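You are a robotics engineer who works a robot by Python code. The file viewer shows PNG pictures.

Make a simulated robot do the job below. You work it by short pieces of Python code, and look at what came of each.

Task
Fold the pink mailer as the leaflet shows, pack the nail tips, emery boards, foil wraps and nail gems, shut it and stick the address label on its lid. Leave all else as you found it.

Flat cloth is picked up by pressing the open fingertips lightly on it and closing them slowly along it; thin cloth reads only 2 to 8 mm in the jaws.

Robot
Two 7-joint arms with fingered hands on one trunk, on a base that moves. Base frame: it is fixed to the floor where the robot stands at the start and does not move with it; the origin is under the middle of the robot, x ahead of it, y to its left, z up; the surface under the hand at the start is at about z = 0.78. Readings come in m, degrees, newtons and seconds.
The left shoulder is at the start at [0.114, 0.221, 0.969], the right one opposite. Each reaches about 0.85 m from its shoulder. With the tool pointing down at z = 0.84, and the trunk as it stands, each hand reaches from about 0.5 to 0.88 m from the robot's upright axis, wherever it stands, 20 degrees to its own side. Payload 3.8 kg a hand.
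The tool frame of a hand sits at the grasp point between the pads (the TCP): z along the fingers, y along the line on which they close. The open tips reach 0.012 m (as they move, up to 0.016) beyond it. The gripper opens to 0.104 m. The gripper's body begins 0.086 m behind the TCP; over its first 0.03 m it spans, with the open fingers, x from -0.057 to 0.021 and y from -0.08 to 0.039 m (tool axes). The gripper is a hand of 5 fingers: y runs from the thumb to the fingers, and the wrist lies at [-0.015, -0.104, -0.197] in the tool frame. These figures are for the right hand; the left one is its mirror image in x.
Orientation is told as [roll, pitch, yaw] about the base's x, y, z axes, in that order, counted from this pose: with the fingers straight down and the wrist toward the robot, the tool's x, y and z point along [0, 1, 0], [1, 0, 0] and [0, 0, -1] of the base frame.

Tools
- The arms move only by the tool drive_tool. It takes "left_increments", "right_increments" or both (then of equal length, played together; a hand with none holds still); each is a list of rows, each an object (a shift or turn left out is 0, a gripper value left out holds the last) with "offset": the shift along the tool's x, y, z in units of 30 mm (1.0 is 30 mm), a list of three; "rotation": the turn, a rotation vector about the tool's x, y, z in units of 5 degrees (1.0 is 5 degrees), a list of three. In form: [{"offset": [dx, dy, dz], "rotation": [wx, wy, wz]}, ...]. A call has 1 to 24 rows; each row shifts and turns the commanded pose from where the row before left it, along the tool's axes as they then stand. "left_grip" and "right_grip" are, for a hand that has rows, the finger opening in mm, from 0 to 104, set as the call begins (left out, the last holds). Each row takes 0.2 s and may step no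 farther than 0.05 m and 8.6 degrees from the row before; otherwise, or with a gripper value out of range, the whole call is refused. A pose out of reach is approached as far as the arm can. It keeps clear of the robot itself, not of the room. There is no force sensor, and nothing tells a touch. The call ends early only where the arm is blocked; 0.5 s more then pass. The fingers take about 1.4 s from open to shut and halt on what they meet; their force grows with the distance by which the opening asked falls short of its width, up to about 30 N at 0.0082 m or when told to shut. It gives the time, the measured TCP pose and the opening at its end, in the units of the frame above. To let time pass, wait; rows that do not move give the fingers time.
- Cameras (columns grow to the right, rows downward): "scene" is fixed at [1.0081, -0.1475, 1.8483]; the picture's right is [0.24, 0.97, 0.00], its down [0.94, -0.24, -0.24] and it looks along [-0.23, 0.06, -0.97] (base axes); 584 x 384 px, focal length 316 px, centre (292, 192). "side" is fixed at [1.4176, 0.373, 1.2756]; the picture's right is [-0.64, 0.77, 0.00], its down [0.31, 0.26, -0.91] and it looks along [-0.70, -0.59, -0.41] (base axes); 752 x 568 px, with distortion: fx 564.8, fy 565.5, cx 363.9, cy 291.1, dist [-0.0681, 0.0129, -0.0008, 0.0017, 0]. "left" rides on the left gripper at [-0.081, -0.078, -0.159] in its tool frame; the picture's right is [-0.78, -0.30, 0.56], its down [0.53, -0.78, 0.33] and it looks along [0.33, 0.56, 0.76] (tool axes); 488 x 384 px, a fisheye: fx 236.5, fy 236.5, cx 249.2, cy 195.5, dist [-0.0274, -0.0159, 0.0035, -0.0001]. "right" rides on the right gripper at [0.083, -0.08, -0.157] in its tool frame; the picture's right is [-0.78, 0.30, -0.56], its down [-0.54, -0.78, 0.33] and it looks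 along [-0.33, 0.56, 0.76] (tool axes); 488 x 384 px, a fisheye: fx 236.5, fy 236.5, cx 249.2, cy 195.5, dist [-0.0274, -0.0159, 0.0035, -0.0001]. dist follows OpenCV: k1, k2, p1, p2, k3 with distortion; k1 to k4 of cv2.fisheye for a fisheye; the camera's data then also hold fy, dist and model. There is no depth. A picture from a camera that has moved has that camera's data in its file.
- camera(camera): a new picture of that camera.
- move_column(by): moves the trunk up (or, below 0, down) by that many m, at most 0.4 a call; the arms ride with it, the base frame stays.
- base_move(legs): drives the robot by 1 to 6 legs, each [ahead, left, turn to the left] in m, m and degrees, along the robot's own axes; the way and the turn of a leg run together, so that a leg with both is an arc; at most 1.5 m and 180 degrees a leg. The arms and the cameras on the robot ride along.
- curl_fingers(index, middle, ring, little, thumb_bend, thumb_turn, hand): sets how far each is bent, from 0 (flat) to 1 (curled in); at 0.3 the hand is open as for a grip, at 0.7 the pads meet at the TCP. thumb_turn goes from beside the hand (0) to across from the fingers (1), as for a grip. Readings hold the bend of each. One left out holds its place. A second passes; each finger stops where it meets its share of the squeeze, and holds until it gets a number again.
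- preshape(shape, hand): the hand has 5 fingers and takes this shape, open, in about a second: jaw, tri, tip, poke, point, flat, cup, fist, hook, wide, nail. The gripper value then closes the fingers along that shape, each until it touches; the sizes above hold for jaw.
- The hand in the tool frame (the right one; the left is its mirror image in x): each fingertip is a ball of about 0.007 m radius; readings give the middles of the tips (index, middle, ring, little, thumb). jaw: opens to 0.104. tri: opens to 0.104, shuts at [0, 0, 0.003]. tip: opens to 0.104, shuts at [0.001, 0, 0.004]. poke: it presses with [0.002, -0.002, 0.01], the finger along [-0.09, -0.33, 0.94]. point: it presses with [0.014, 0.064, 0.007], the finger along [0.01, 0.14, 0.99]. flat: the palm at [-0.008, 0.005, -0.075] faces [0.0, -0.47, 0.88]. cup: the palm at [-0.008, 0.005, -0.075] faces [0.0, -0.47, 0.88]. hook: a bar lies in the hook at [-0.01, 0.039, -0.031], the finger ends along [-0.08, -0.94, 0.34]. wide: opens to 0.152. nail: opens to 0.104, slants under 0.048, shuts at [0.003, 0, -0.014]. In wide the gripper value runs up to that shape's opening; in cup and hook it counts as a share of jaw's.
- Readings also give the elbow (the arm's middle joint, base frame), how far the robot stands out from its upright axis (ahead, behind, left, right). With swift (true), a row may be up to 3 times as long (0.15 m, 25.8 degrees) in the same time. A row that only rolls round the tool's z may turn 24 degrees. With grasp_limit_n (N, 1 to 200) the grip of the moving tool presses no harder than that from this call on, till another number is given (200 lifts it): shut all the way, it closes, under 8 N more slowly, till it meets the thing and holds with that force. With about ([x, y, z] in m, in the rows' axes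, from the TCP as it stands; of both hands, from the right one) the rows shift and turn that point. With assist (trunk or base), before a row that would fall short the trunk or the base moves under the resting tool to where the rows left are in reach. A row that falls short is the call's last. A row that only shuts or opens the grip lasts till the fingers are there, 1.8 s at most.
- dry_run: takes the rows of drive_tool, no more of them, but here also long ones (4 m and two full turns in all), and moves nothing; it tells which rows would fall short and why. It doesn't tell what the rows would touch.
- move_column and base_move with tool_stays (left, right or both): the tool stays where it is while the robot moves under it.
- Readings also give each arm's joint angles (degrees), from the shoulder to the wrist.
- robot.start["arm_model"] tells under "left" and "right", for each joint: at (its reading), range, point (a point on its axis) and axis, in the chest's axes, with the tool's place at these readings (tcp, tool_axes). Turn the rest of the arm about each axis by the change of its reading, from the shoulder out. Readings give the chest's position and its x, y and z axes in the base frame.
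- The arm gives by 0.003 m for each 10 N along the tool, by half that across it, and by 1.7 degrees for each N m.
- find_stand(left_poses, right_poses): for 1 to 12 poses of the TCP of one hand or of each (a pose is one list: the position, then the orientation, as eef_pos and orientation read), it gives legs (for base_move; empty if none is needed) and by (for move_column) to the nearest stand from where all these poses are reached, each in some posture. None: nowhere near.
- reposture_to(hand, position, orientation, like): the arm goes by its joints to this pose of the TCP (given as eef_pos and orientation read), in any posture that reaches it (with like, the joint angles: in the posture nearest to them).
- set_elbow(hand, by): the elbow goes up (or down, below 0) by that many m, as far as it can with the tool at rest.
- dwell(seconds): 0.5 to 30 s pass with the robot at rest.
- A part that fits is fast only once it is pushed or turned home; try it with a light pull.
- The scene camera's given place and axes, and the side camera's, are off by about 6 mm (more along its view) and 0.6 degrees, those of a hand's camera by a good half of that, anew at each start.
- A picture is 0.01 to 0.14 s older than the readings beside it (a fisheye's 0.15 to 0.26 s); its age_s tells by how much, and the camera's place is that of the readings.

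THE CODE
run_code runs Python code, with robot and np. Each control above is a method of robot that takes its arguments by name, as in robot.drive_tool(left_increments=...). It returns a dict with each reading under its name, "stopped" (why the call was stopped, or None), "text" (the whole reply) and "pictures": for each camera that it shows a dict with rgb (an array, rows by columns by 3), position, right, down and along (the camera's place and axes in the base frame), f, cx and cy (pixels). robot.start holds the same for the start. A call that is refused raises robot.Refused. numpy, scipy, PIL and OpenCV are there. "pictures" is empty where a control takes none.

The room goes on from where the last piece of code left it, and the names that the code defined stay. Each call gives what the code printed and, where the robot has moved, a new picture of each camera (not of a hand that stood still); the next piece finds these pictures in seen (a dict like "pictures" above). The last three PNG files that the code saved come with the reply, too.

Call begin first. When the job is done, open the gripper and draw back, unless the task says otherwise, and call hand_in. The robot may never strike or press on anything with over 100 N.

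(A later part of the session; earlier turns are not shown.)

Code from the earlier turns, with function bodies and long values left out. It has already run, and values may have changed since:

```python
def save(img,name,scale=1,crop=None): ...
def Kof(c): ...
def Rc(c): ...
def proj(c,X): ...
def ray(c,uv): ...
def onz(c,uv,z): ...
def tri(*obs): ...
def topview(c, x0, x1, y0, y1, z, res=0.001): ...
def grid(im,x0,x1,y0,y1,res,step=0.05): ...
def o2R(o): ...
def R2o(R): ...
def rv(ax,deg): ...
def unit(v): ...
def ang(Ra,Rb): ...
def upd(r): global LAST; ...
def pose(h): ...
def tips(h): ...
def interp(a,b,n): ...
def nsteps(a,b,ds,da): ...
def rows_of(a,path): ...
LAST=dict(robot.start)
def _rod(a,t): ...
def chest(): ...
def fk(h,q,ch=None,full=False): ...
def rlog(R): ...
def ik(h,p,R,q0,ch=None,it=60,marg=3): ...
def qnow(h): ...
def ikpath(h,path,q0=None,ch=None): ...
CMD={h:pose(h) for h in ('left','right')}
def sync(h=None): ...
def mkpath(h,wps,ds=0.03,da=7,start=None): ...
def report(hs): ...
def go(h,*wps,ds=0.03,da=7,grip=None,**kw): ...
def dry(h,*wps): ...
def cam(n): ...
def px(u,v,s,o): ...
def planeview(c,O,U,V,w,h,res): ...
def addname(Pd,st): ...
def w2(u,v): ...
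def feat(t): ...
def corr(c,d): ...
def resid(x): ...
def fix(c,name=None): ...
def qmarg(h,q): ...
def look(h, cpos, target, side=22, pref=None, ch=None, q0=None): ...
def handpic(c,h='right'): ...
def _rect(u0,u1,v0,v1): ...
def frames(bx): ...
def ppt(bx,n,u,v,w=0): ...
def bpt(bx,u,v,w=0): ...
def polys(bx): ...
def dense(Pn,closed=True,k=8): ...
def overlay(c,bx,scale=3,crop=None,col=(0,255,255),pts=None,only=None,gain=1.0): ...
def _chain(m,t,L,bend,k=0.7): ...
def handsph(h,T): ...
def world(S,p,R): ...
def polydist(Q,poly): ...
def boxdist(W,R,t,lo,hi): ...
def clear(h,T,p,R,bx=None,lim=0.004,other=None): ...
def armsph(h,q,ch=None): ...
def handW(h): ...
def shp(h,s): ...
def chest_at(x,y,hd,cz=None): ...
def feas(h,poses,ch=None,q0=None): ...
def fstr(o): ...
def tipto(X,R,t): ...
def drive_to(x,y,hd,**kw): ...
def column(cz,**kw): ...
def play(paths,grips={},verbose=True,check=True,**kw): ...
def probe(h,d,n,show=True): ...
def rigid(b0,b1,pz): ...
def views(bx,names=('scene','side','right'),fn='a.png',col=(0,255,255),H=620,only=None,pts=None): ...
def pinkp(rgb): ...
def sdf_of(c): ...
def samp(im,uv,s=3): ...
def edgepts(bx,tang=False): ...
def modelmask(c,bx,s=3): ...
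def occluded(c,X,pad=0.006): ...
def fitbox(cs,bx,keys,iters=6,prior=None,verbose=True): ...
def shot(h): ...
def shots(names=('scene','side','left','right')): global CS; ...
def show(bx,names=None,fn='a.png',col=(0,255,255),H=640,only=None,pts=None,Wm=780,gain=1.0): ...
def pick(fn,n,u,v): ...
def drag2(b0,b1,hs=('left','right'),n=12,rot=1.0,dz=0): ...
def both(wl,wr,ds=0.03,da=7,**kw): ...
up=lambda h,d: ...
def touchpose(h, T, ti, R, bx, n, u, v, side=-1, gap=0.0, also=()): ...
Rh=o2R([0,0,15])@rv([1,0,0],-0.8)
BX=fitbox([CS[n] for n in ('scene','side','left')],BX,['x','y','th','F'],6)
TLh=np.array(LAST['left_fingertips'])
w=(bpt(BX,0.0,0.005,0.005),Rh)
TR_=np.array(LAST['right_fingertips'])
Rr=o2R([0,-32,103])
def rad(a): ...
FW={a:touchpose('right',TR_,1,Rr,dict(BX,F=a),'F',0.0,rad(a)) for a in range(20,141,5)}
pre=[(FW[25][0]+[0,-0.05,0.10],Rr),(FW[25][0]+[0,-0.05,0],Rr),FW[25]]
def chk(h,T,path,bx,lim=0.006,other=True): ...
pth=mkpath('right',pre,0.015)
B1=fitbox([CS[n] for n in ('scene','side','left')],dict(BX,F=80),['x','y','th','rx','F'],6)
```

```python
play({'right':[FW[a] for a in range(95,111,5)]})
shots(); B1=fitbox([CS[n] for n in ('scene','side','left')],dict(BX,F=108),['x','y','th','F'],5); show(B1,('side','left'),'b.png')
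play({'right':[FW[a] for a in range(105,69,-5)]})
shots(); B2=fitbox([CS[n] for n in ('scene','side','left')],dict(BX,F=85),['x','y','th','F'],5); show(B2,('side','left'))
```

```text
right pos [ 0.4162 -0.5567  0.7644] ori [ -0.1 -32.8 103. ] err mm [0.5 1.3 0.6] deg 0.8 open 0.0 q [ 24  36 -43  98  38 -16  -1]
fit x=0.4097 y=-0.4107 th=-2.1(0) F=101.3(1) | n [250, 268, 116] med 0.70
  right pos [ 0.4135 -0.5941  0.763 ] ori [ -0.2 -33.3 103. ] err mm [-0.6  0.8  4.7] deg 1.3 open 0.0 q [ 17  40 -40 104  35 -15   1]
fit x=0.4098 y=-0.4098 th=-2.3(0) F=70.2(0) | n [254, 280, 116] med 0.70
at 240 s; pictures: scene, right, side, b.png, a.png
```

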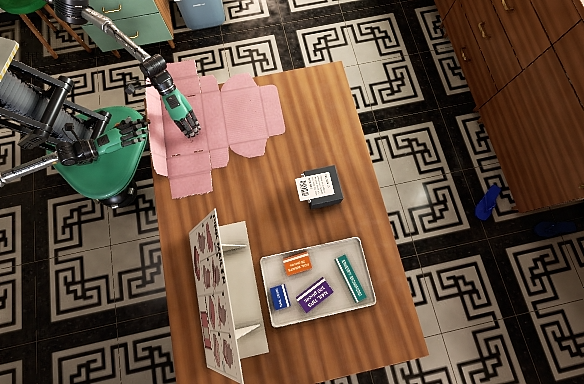

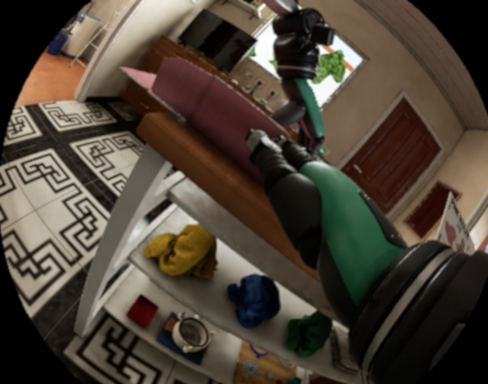

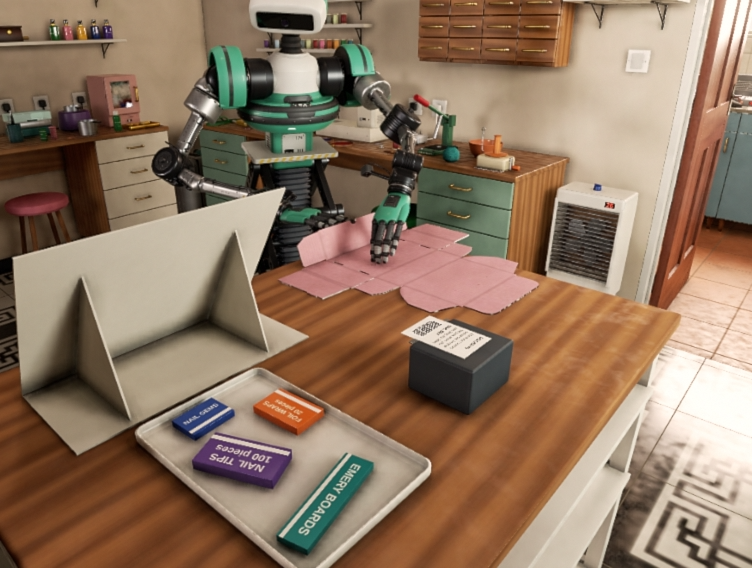

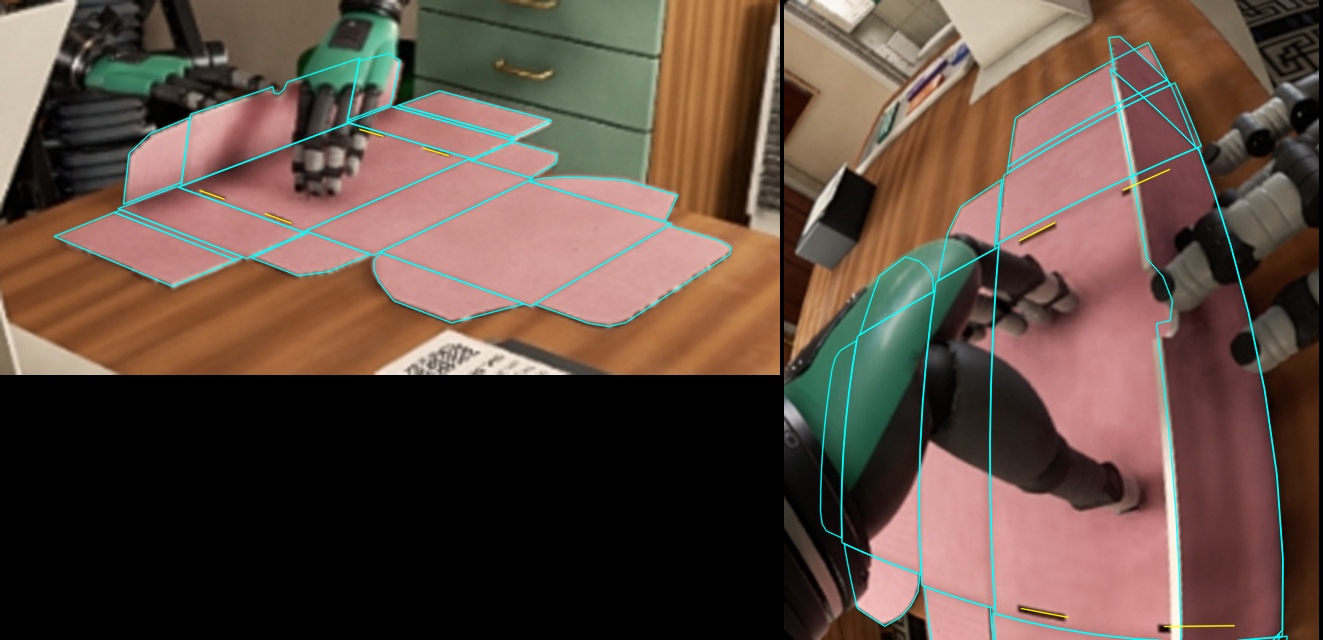

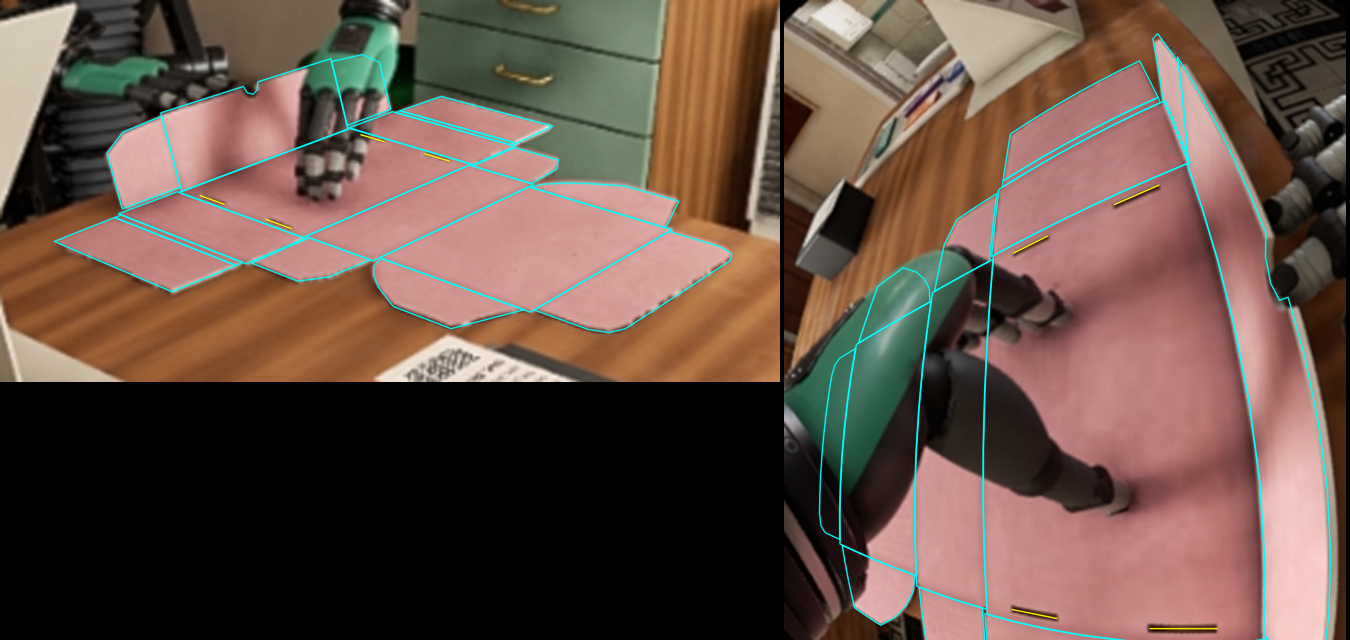

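```python
print(LAST['right_fingertips'])
go('right',(CMD['right'][0]+[0,0.004,0.014],None),ds=0.005)
go('right',(CMD['right'][0]+[0,-0.03,0.003],None),ds=0.008)
shots(); B2=fitbox([CS[n] for n in ('scene','side','left')],dict(BX,F=80),['x','y','th','F'],5); show(B2,('side','left'))
```

```text
[[0.0104, 0.0955, -0.0238], [-0.0098, 0.1059, -0.0198], [-0.0334, 0.0968, -0.0245], [-0.055, 0.0759, -0.036], [0.0401, 0.058, -0.0474]]
  right pos [ 0.4145 -0.5903  0.7738] ori [  0.  -32.3 102.8] err mm [0.4 0.6 1.5] deg 0.4 open 0.0 q [ 17  39 -39 106  35 -18   2]
  right pos [ 0.4147 -0.6201  0.7751] ori [  0.  -32.3 102.8] err mm [ 0.6  0.8 -0.2] deg 0.4 open 0.0 q [ 11  43 -36 112  33 -18   3]
fit x=0.4098 y=-0.4098 th=-2.3(0) F=66.0(0) | n [262, 273, 120] med 0.70
at 242 s; pictures: scene, right, side, a.png
```

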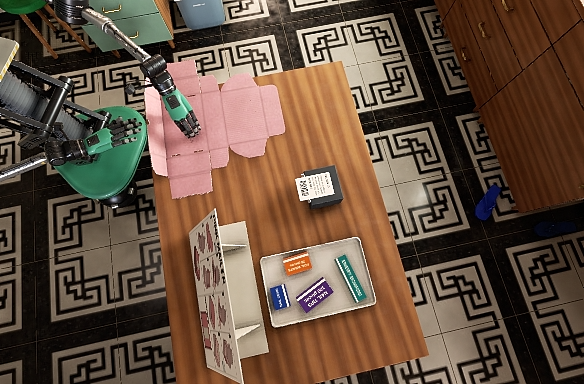

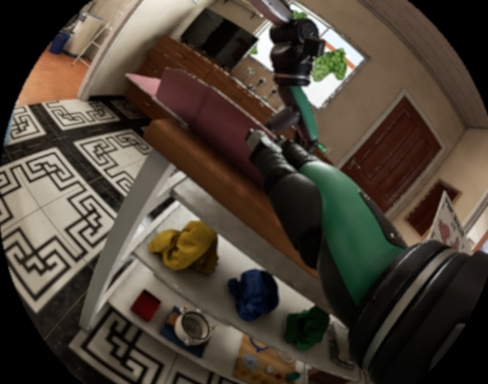

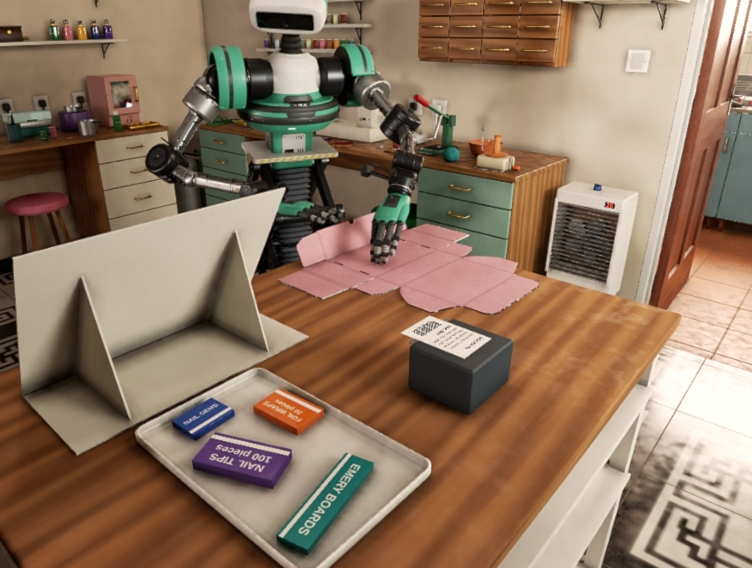

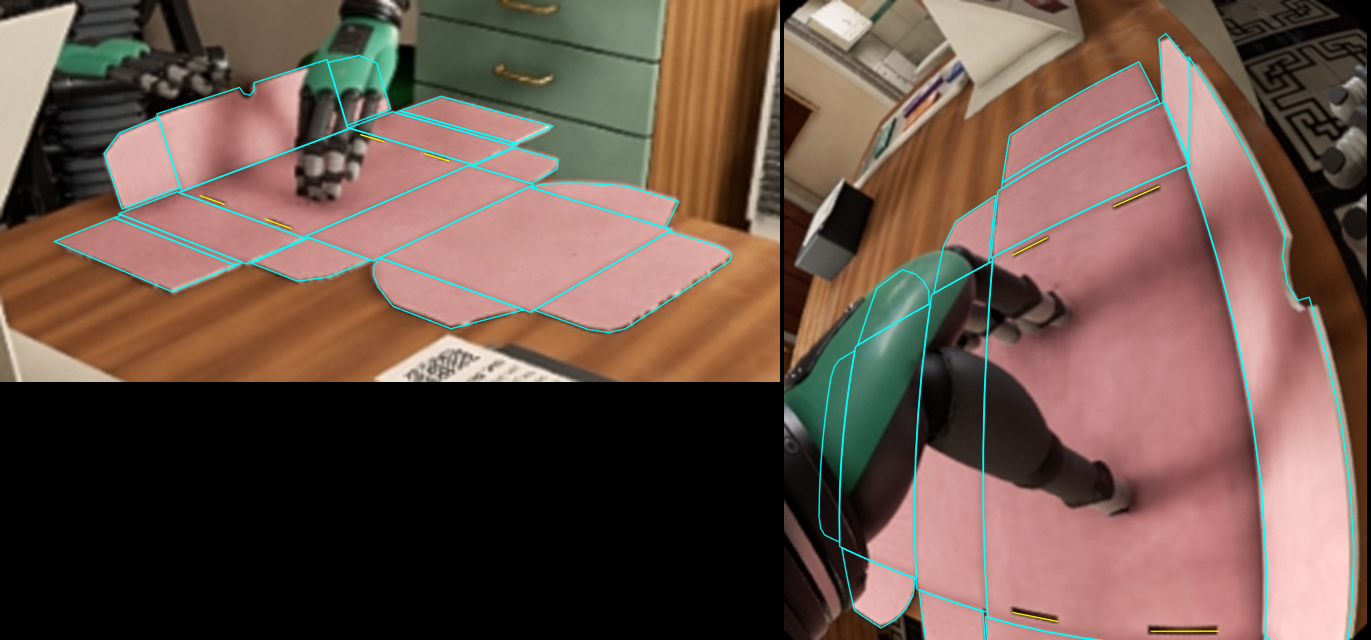

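```python
BX=dict(B2)
w=(CMD['left'][0]+[0,0.014,0],CMD['left'][1])
go('left',up('left',0.016),(w[0]+[0,0,0.016],None),w+(0.008,))
def fwp(a): return touchpose('right',TR_,1,o2R([0,-32+max(0,a-70)*0.6,103]),dict(BX,F=a),'F',0.022,-0.076-0.050)
FW={a:fwp(a) for a in range(55,146,5)}
seq=list(range(55,126,5)); chk('right',TR_,[FW[a] for a in seq],[dict(BX,F=a) for a in seq],0.012); print(clear('left',LAST['left_fingertips'],*pose('left'),bx=dict(BX,F=130),lim=0.02))
go('right',(FW[55][0]+[0,-0.01,0],FW[55][1]),ds=0.01)
play({'right':[FW[a] for a in seq]})
shots(); B1=fitbox([CS[n] for n in ('scene','side','left')],dict(BX,F=120),['x','y','th','F'],5); show(B1,('side','left'),'b.png')
play({'right':[FW[a] for a in range(120,64,-5)]})
shots(); B2=fitbox([CS[n] for n in ('scene','side','left')],dict(BX,F=85),['x','y','th','F'],5); show(B2,('side','left'))
```

```text
left pos [ 0.4113 -0.3918  0.7923] ori [ 0.2 -1.4 15.3] err mm [1.5 1.1 7.8] deg 0.7 open 0.0938 q [ 72   6 -58  35  72 -50 -33]
right 15 clear {'F': ('middle3', 0.0, 0)} ik 0.0000 marg 39
{'base': ('thumb3', -1.9), 'F': ('thumb1', 12.8), 'K': ('ring3', 11.4), 'table': ('thumb3', 1.1)}
  right pos [ 0.4362 -0.612   0.7469] ori [  0.1 -32.2 102.8] err mm [0.1 0.9 0.3] deg 0.3 open 0.0 q [ 17  45 -42 104  39 -10   1]
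  right pos [ 0.4445 -0.5719  0.8131] ori [  0.    0.6 103.1] err mm [ 0.2 -1.   1.6] deg 0.4 open 0.0 q [ 47  34 -48  98  48 -65   5]
fit x=0.4097 y=-0.4108 th=-2.1(0) F=121.0(1) | n [270, 254, 111] med 0.61
  right pos [ 0.4353 -0.5964  0.7525] ori [ -0.3 -32.  103. ] err mm [-1.1 -0.3  0.3] deg 0.3 open 0.0 q [ 20  43 -43 102  40 -12   0]
fit x=0.4093 y=-0.4098 th=-2.4(0) F=82.9(0) | n [249, 278, 124] med 0.72
at 251 s; pictures: scene, right, left, side, b.png, a.png
```

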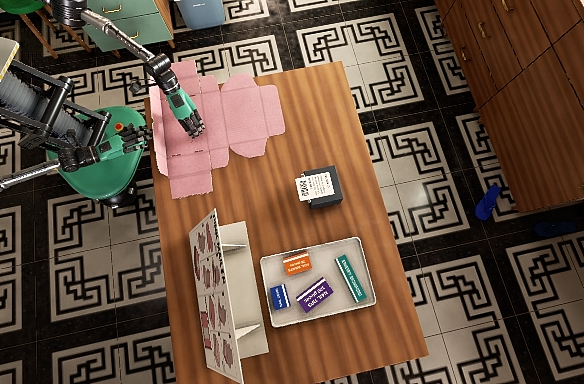

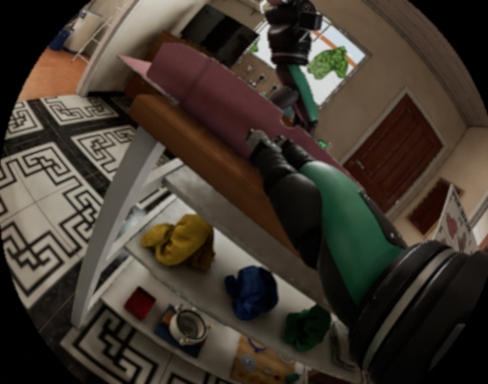

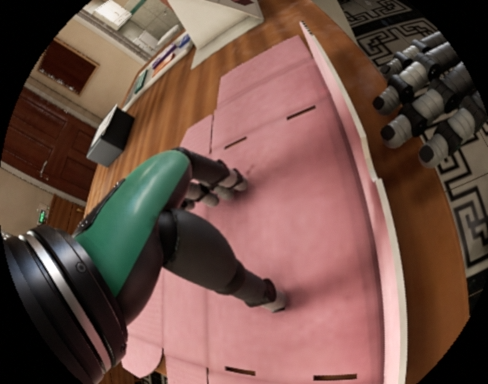

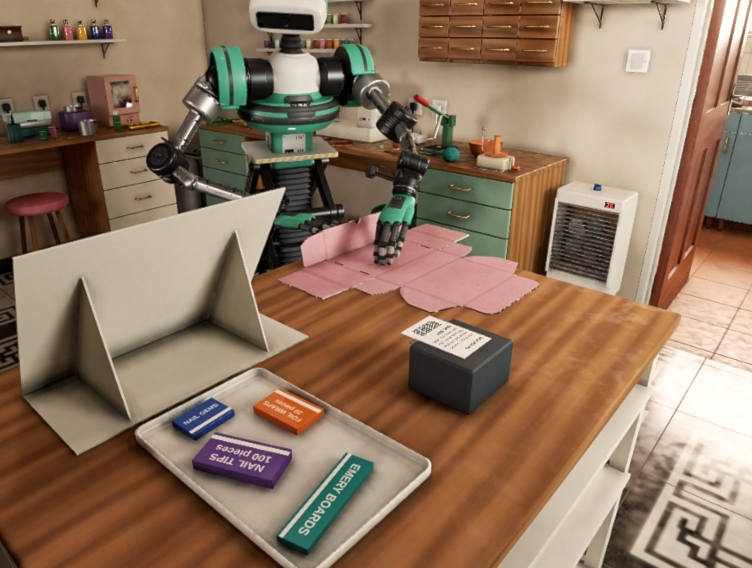

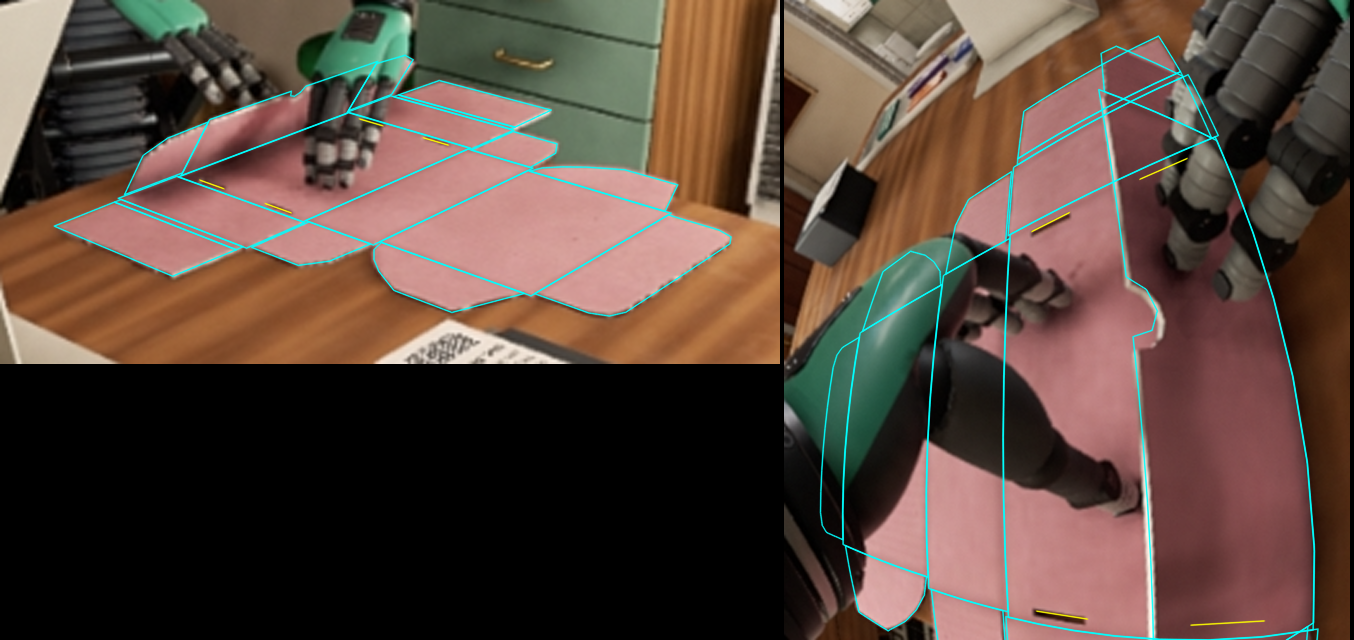

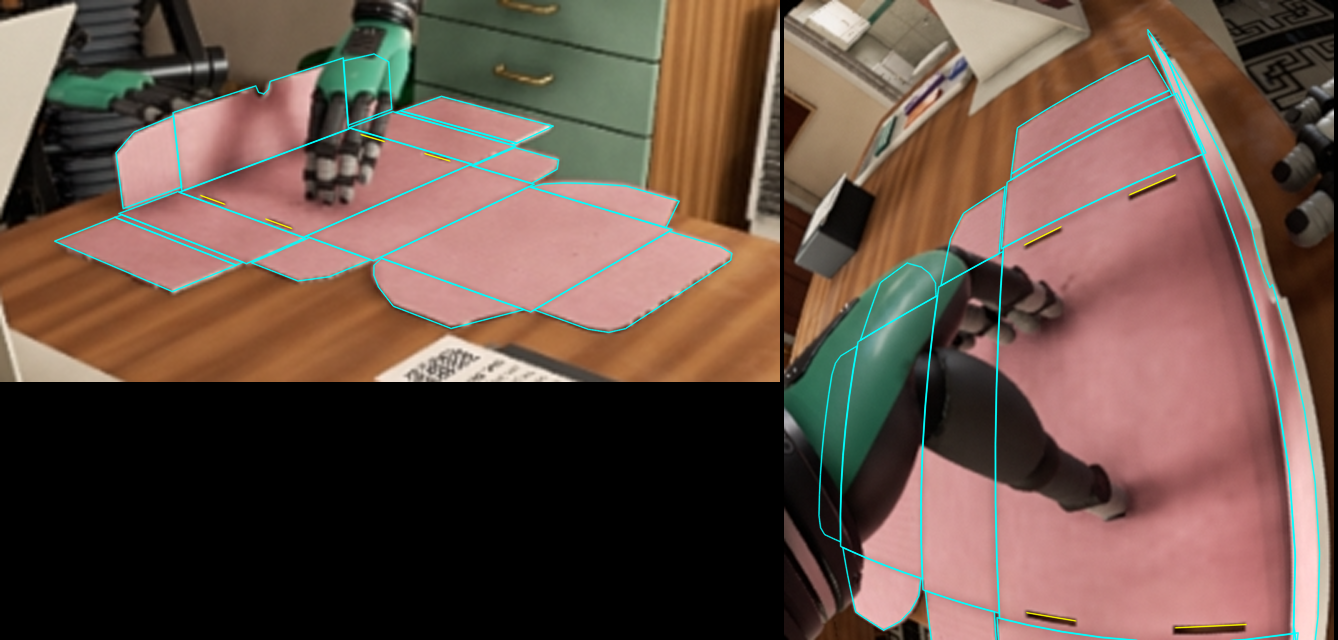

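```python
play({'right':[fwp(a) for a in list(range(70,131,5))+[132]]})
shots(); B1=fitbox([CS[n] for n in ('scene','side','left')],dict(BX,F=127),['x','y','th','F'],5)
play({'right':[FW[a] for a in range(125,69,-5)]})
upd(robot.dwell(seconds=3))
shots(); B2=fitbox([CS[n] for n in ('scene','side','left')],dict(BX,F=88),['x','y','th','F'],5); show(B2,('side','left'))
```

```text
right pos [ 0.4451 -0.5671  0.8186] ori [  0.2   4.6 103.1] err mm [ 0.4 -0.7  2.2] deg 0.6 open 0.0 q [ 50  31 -48  94  49 -70   4]
fit x=0.4099 y=-0.4114 th=-2.1(0) F=128.6(1) | n [266, 241, 108] med 0.66
  right pos [ 0.4374 -0.5921  0.755 ] ori [ -0.1 -32.  103. ] err mm [0.8 0.2 0.5] deg 0.1 open 0.0 q [ 21  43 -44 101  41 -13  -1]
fit x=0.4101 y=-0.4110 th=-2.2(0) F=89.9(1) | n [256, 277, 154] med 0.69
at 260 s; pictures: scene, right, side, a.png
```

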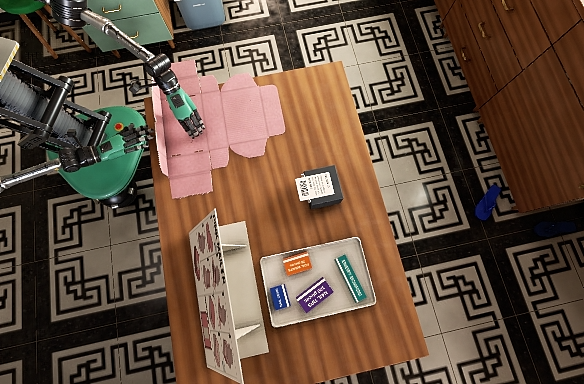

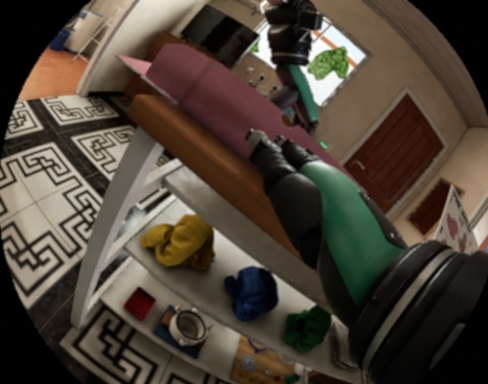

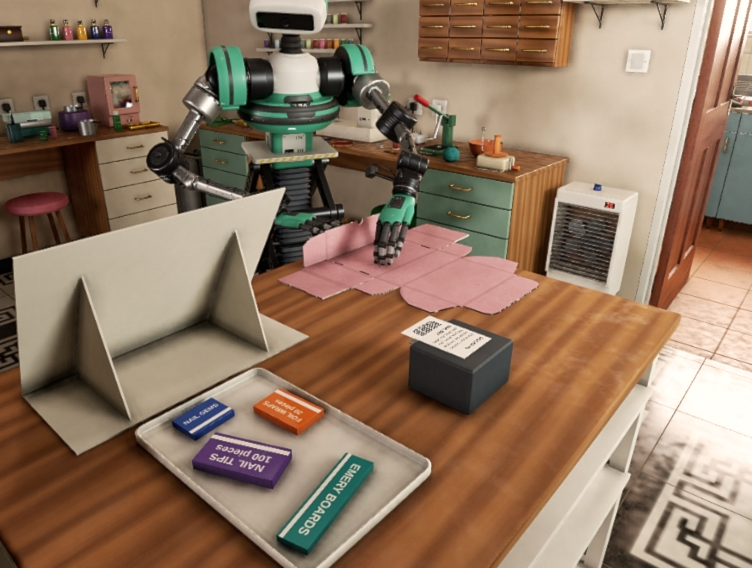

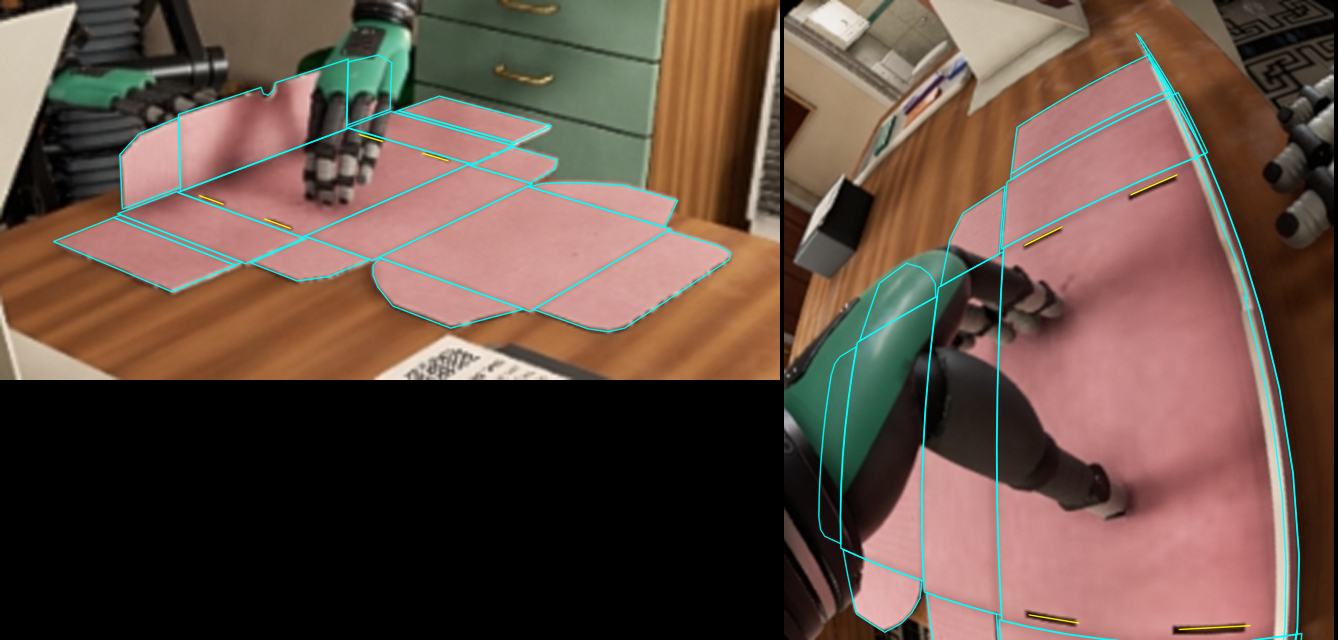

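```python
BX=dict(B2)
go('right',(CMD['right'][0]+[0,-0.03,0.02],None),(CMD['right'][0]+[0.04,-0.04,0.16],None))
go('left',up('left',0.16))
def rel(a,l,z,yaw=0,pitch=0):
    bx,by,bh=LAST['robot x, y, heading']; return np.array([bx,by,0])+rv([0,0,1],bh)@np.array([a,l,z]),o2R([0,pitch,bh+yaw])
def home(z=1.02,a=0.53,l=0.17):
    both([rel(a,l,z,-10)],[rel(a,-l,z,10)])
home()
r=upd(robot.base_move(legs=[[0,0.1,0],[0,0,-63]])); sync(); print(LAST['robot x, y, heading'],r['stopped'],LAST['stands out'])
drive_to(-0.14,-0.95,0); drive_to(-0.14,-0.40,0)
```

```text
right pos [ 0.4758 -0.6318  0.9165] ori [ -0.2 -31.9 103. ] err mm [-0.8  0.5  2. ] deg 0.2 open 0.0 q [ 22  63 -29 124  53 -26   8]
  left pos [ 0.4106 -0.3924  0.9451] ori [ 0.1 -0.6 15.1] err mm [0.8 0.5 0.6] deg 0.2 open 0.0944 q [ 83  13 -58  51  72 -65 -19]
  left pos [ 0.2173 -0.472   1.0213] ori [ 0.2  0.  53. ] err mm [0.8 0.1 1.3] deg 0.3 open 0.0944 q [ 76  53 -54 115  59 -85  42]
  right pos [ 0.519  -0.6251  1.0215] ori [ 0.  -0.2 73.2] err mm [-1.   0.3  1.5] deg 0.2 open 0.0 q [ 61  43 -35 115  50 -96  35]
[0.0394, -0.9753, 0.0] None [0.646, 0.368, 0.517, 0.487]
base [-0.139, -0.9473, -0.2] None
base [-0.1429, -0.4069, 0.3] None
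at 277 s; pictures: scene, right, left, side
```

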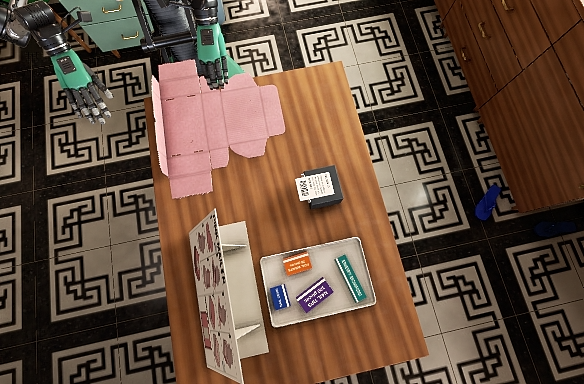

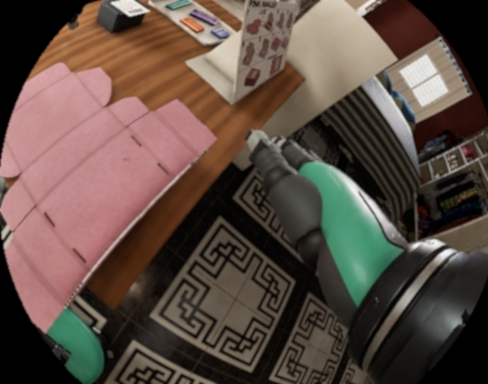

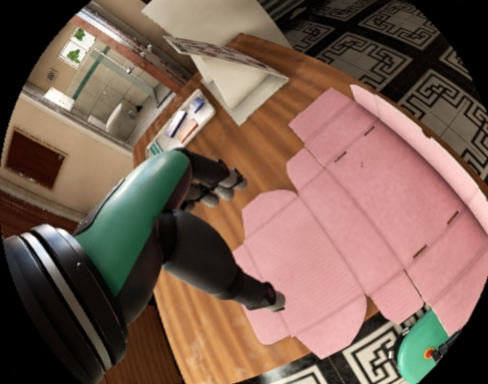

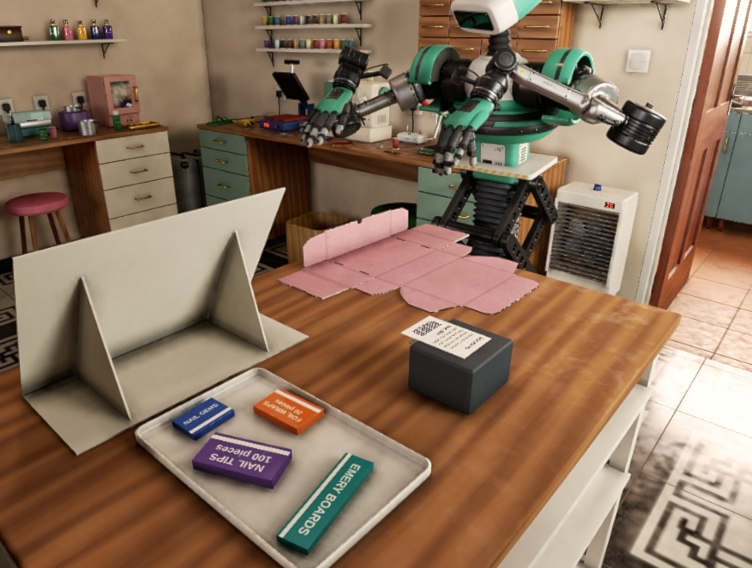

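```python
drive_to(-0.18,-0.42,0)
upd(robot.preshape(shape='jaw',hand='right')); upd(robot.preshape(shape='flat',hand='left'))
shots(); BX=fitbox(list(CS.values()),BX,['x','y','th','F'],5)
Rh=o2R([0,0,90+BX['th']])
w1=(bpt(BX,0.0,-0.076,0.11),Rh); w2_=(bpt(BX,0.0,-0.076,0.02),Rh)
print(fstr(feas('right',[w1,w2_,(w2_[0]+[-0.05,0.033,-0.01],Rh)],q0=qnow('right'))))
go('right',w1,grip=50); go('right',w2_,ds=0.015)
shots(('side','right','left')); show(BX,('side','right'))
```

```text
base [-0.1848, -0.4161, 0.2] None
fit x=0.4097 y=-0.4100 th=-2.3(0) F=89.4(0) | n [243, 318, 275, 252] med 0.73
err 0.000 marg 37 q [ 73  25 -57  66  91 -78 -57] [ 61  27 -61  74  86 -67 -55]
  right pos [ 0.4072 -0.4858  0.8941] ori [ 0.3  0.  87.3] err mm [0.5 0.1 2.1] deg 0.5 open 0.0489 q [ 67  20 -44  66  80 -85 -57]
  right pos [ 0.4072 -0.4865  0.803 ] ori [ 0.3  0.  87.3] err mm [ 0.5 -0.6  1. ] deg 0.5 open 0.0489 q [ 61  18 -45  58  78 -78 -66]
at 288 s; pictures: scene, right, left, side, a.png
```

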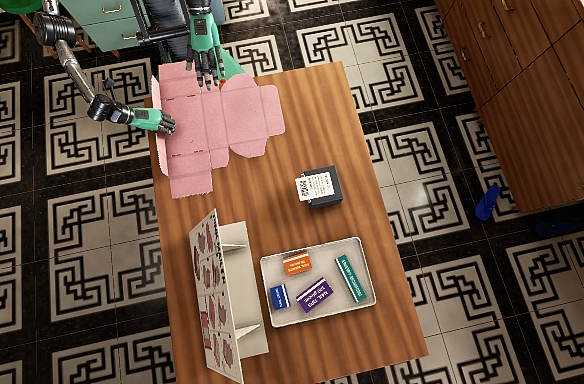

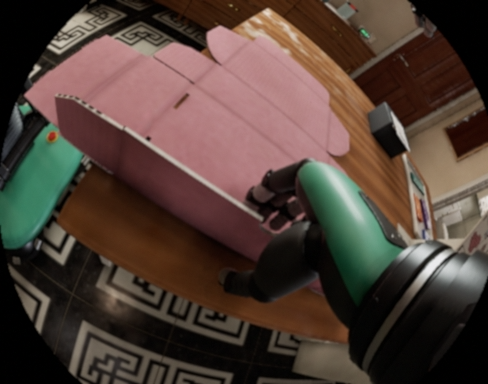

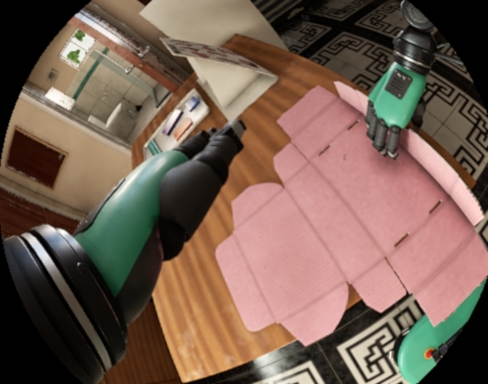

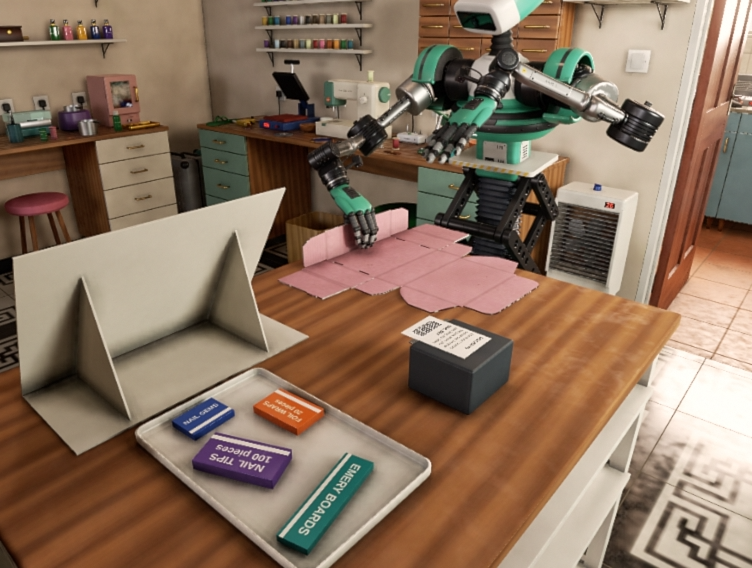

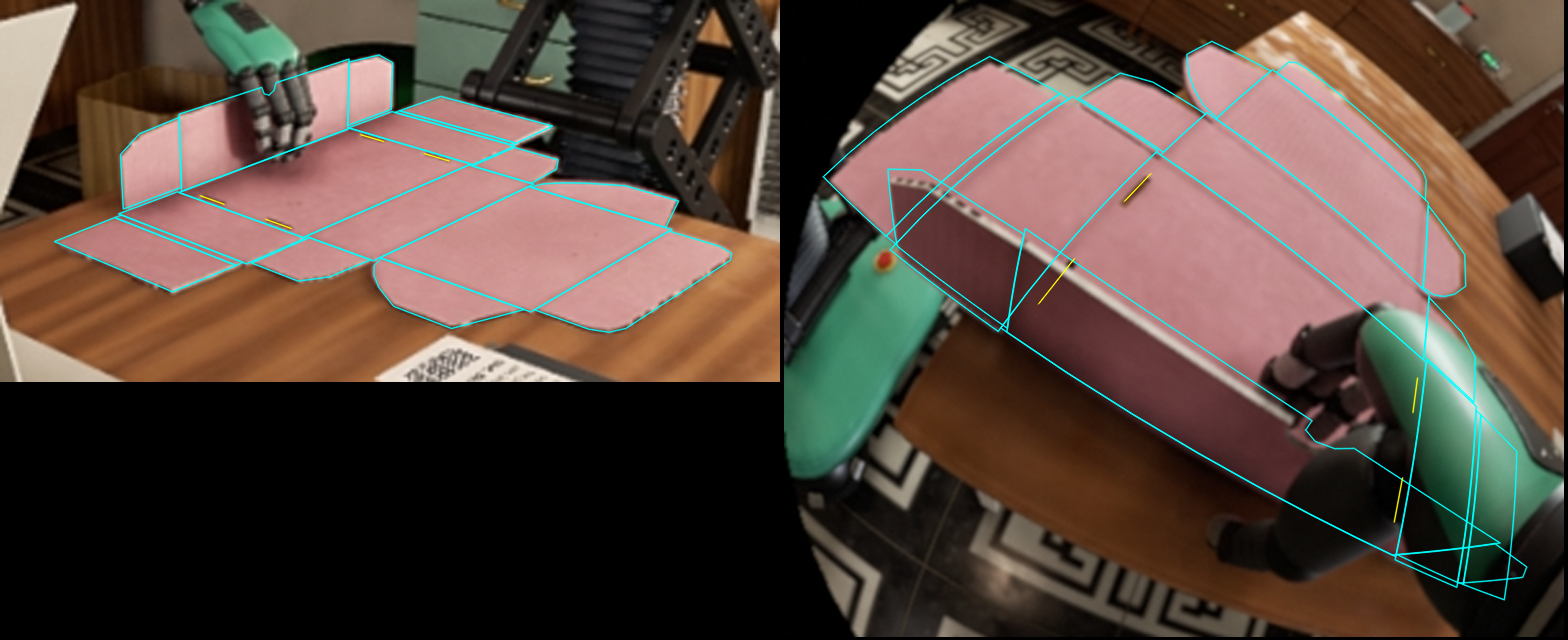

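```python
def grip(h,g,**kw):
    r=upd(robot.drive_tool(**{h+'_increments':[{'offset':[0,0,0],'rotation':[0,0,0]}],h+'_grip':float(g)},**kw)); print(h,'opening',LAST[h+'_opening'],LAST[h+'_fingertips']); return r
grip('right',0,grasp_limit_n=15)
go('right',(CMD['right'][0]+[-0.05,0,0],None),ds=0.01)
shots(); BX=fitbox([CS[n] for n in ('scene','side','left')],dict(BX,x=BX['x']-0.05),['x','y','th','F'],5); show(BX,('side','left'))
```

```text
right opening 0.0 [[0.0066, 0.0034, 0.0032], [-0.0105, 0.0036, 0.004], [-0.0288, 0.0032, 0.0], [-0.0435, 0.0028, -0.0119], [-0.0005, -0.0094, 0.0034]]
  right pos [ 0.3566 -0.4858  0.8029] ori [ 0.1  0.  87.7] err mm [-0.1  0.1  0.9] deg 0.1 open 0.0 q [ 53  26 -46  77  78 -76 -57]
fit x=0.3677 y=-0.4134 th=-9.4(0) F=87.4(1) | n [229, 296, 240] med 0.68
at 291 s; pictures: scene, right, side, a.png
```

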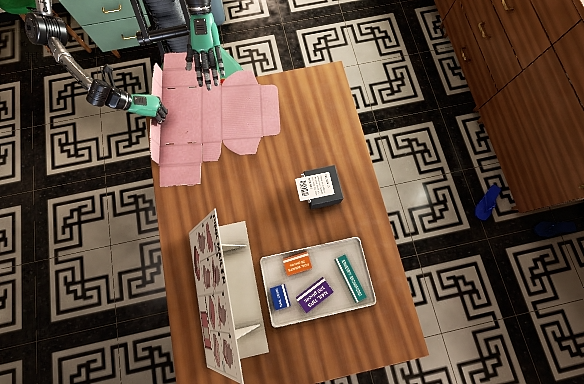

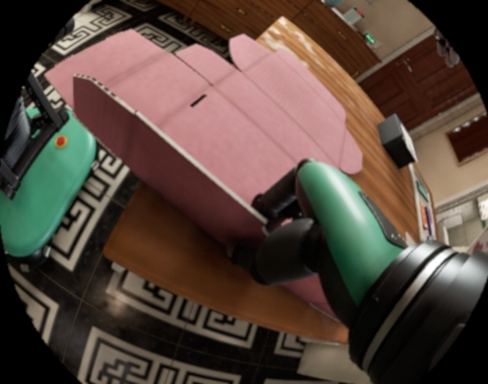

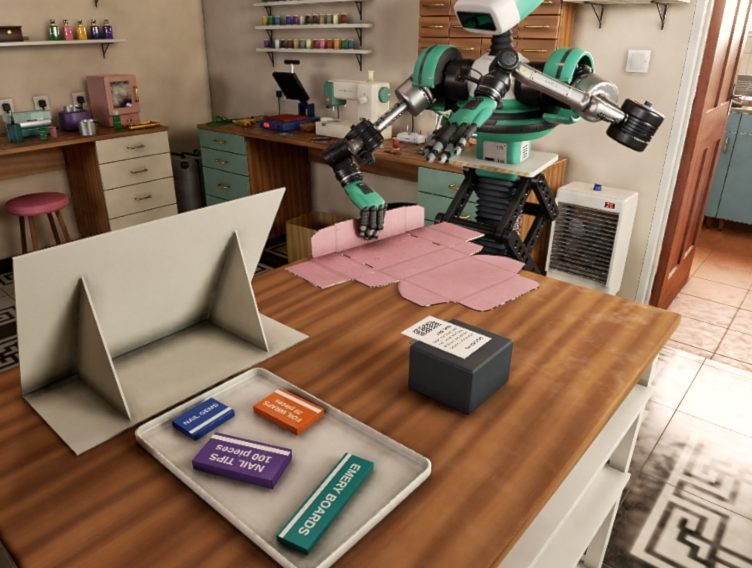

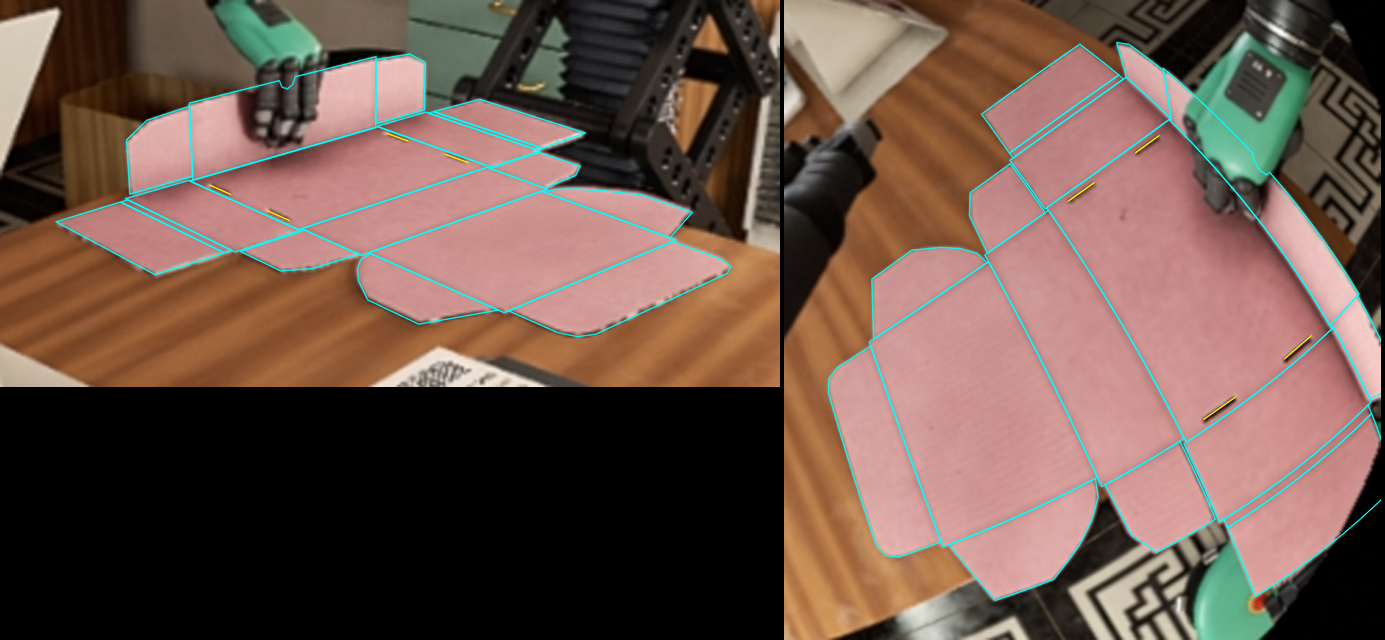

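```python
go('right',(None,rv([0,0,1],12)@CMD['right'][1]),da=1.5)
shots(); BX=fitbox([CS[n] for n in ('scene','side','left')],dict(BX,x=0.355,y=-0.41,th=3),['x','y','th','F'],8); show(BX,('scene','left'))
```

```text
right pos [ 0.357  -0.485   0.8035] ori [ 0.1 -0.2 99.3] err mm [0.3 0.9 1.5] deg 0.5 open 0.0 q [ 57  23 -47  70  82 -82 -70]
fit x=0.3696 y=-0.4120 th=-8.2(0) F=88.4(0) | n [222, 300, 241] med 0.64
at 293 s; pictures: scene, right, side, a.png
```

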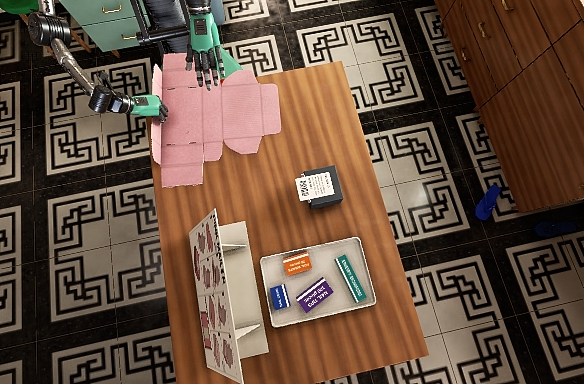

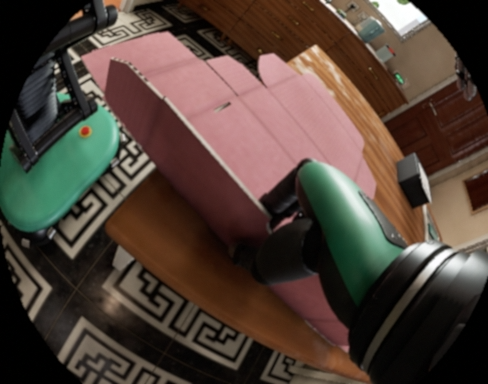

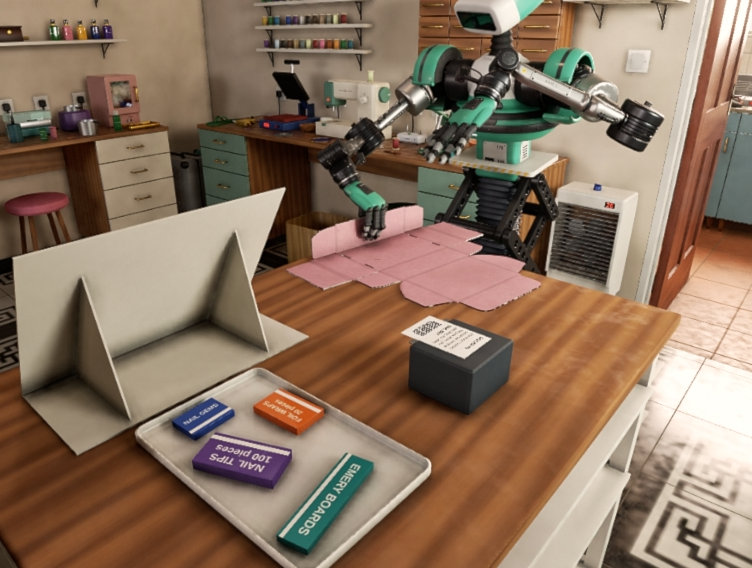

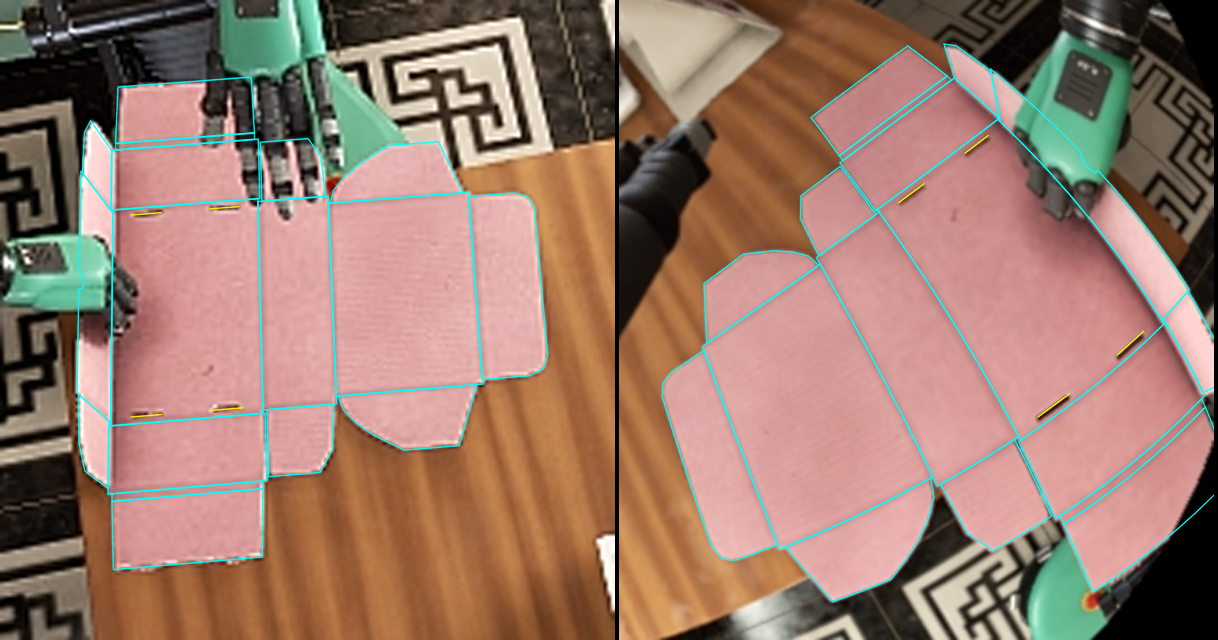

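```python
go('right',(None,o2R([0,0,88])),da=2)
TL_=np.array(LAST['left_fingertips']); Rl=o2R([0,20,-75])
piv=CMD['right'][0].copy()
def rotbox(b,piv,d):
    c=piv[:2]+rv([0,0,1],d)[:2,:2]@(np.array([b['x'],b['y']])-piv[:2]); return dict(b,x=c[0],y=c[1],th=b['th']+d)
w0=touchpose('left',TL_,1,Rl,BX,'F',-0.10,-0.076-0.022,side=1,gap=0.012)
seq=[touchpose('left',TL_,1,Rl,rotbox(BX,piv,d),'F',-0.10,-0.076-0.022,side=1) for d in (0,3,6,9,12,14)]
pth=mkpath('left',[(w0[0]+[0,0.03,0.10],Rl),w0]); chk('left',TL_,pth,BX,0.012); chk('left',TL_,seq,[rotbox(BX,piv,d) for d in (0,3,6,9,12,14)],0.012)
```

```text
right pos [ 0.357  -0.4855  0.8034] ori [ 0.1 -0.4 88. ] err mm [0.3 0.4 1.4] deg 0.4 open 0.0 q [ 53  26 -46  77  78 -77 -58]
left 14 clear {'F': ('index3', 11.3, 13), 'eFL': ('index3', 10.3, 13)} ik 0.0000 marg 27
left 6 clear {'F': ('middle3', 0.0, 0), 'eFL': ('index3', -1.7, 0)} ik 0.0000 marg 33
at 295 s; pictures: scene, right, side
```

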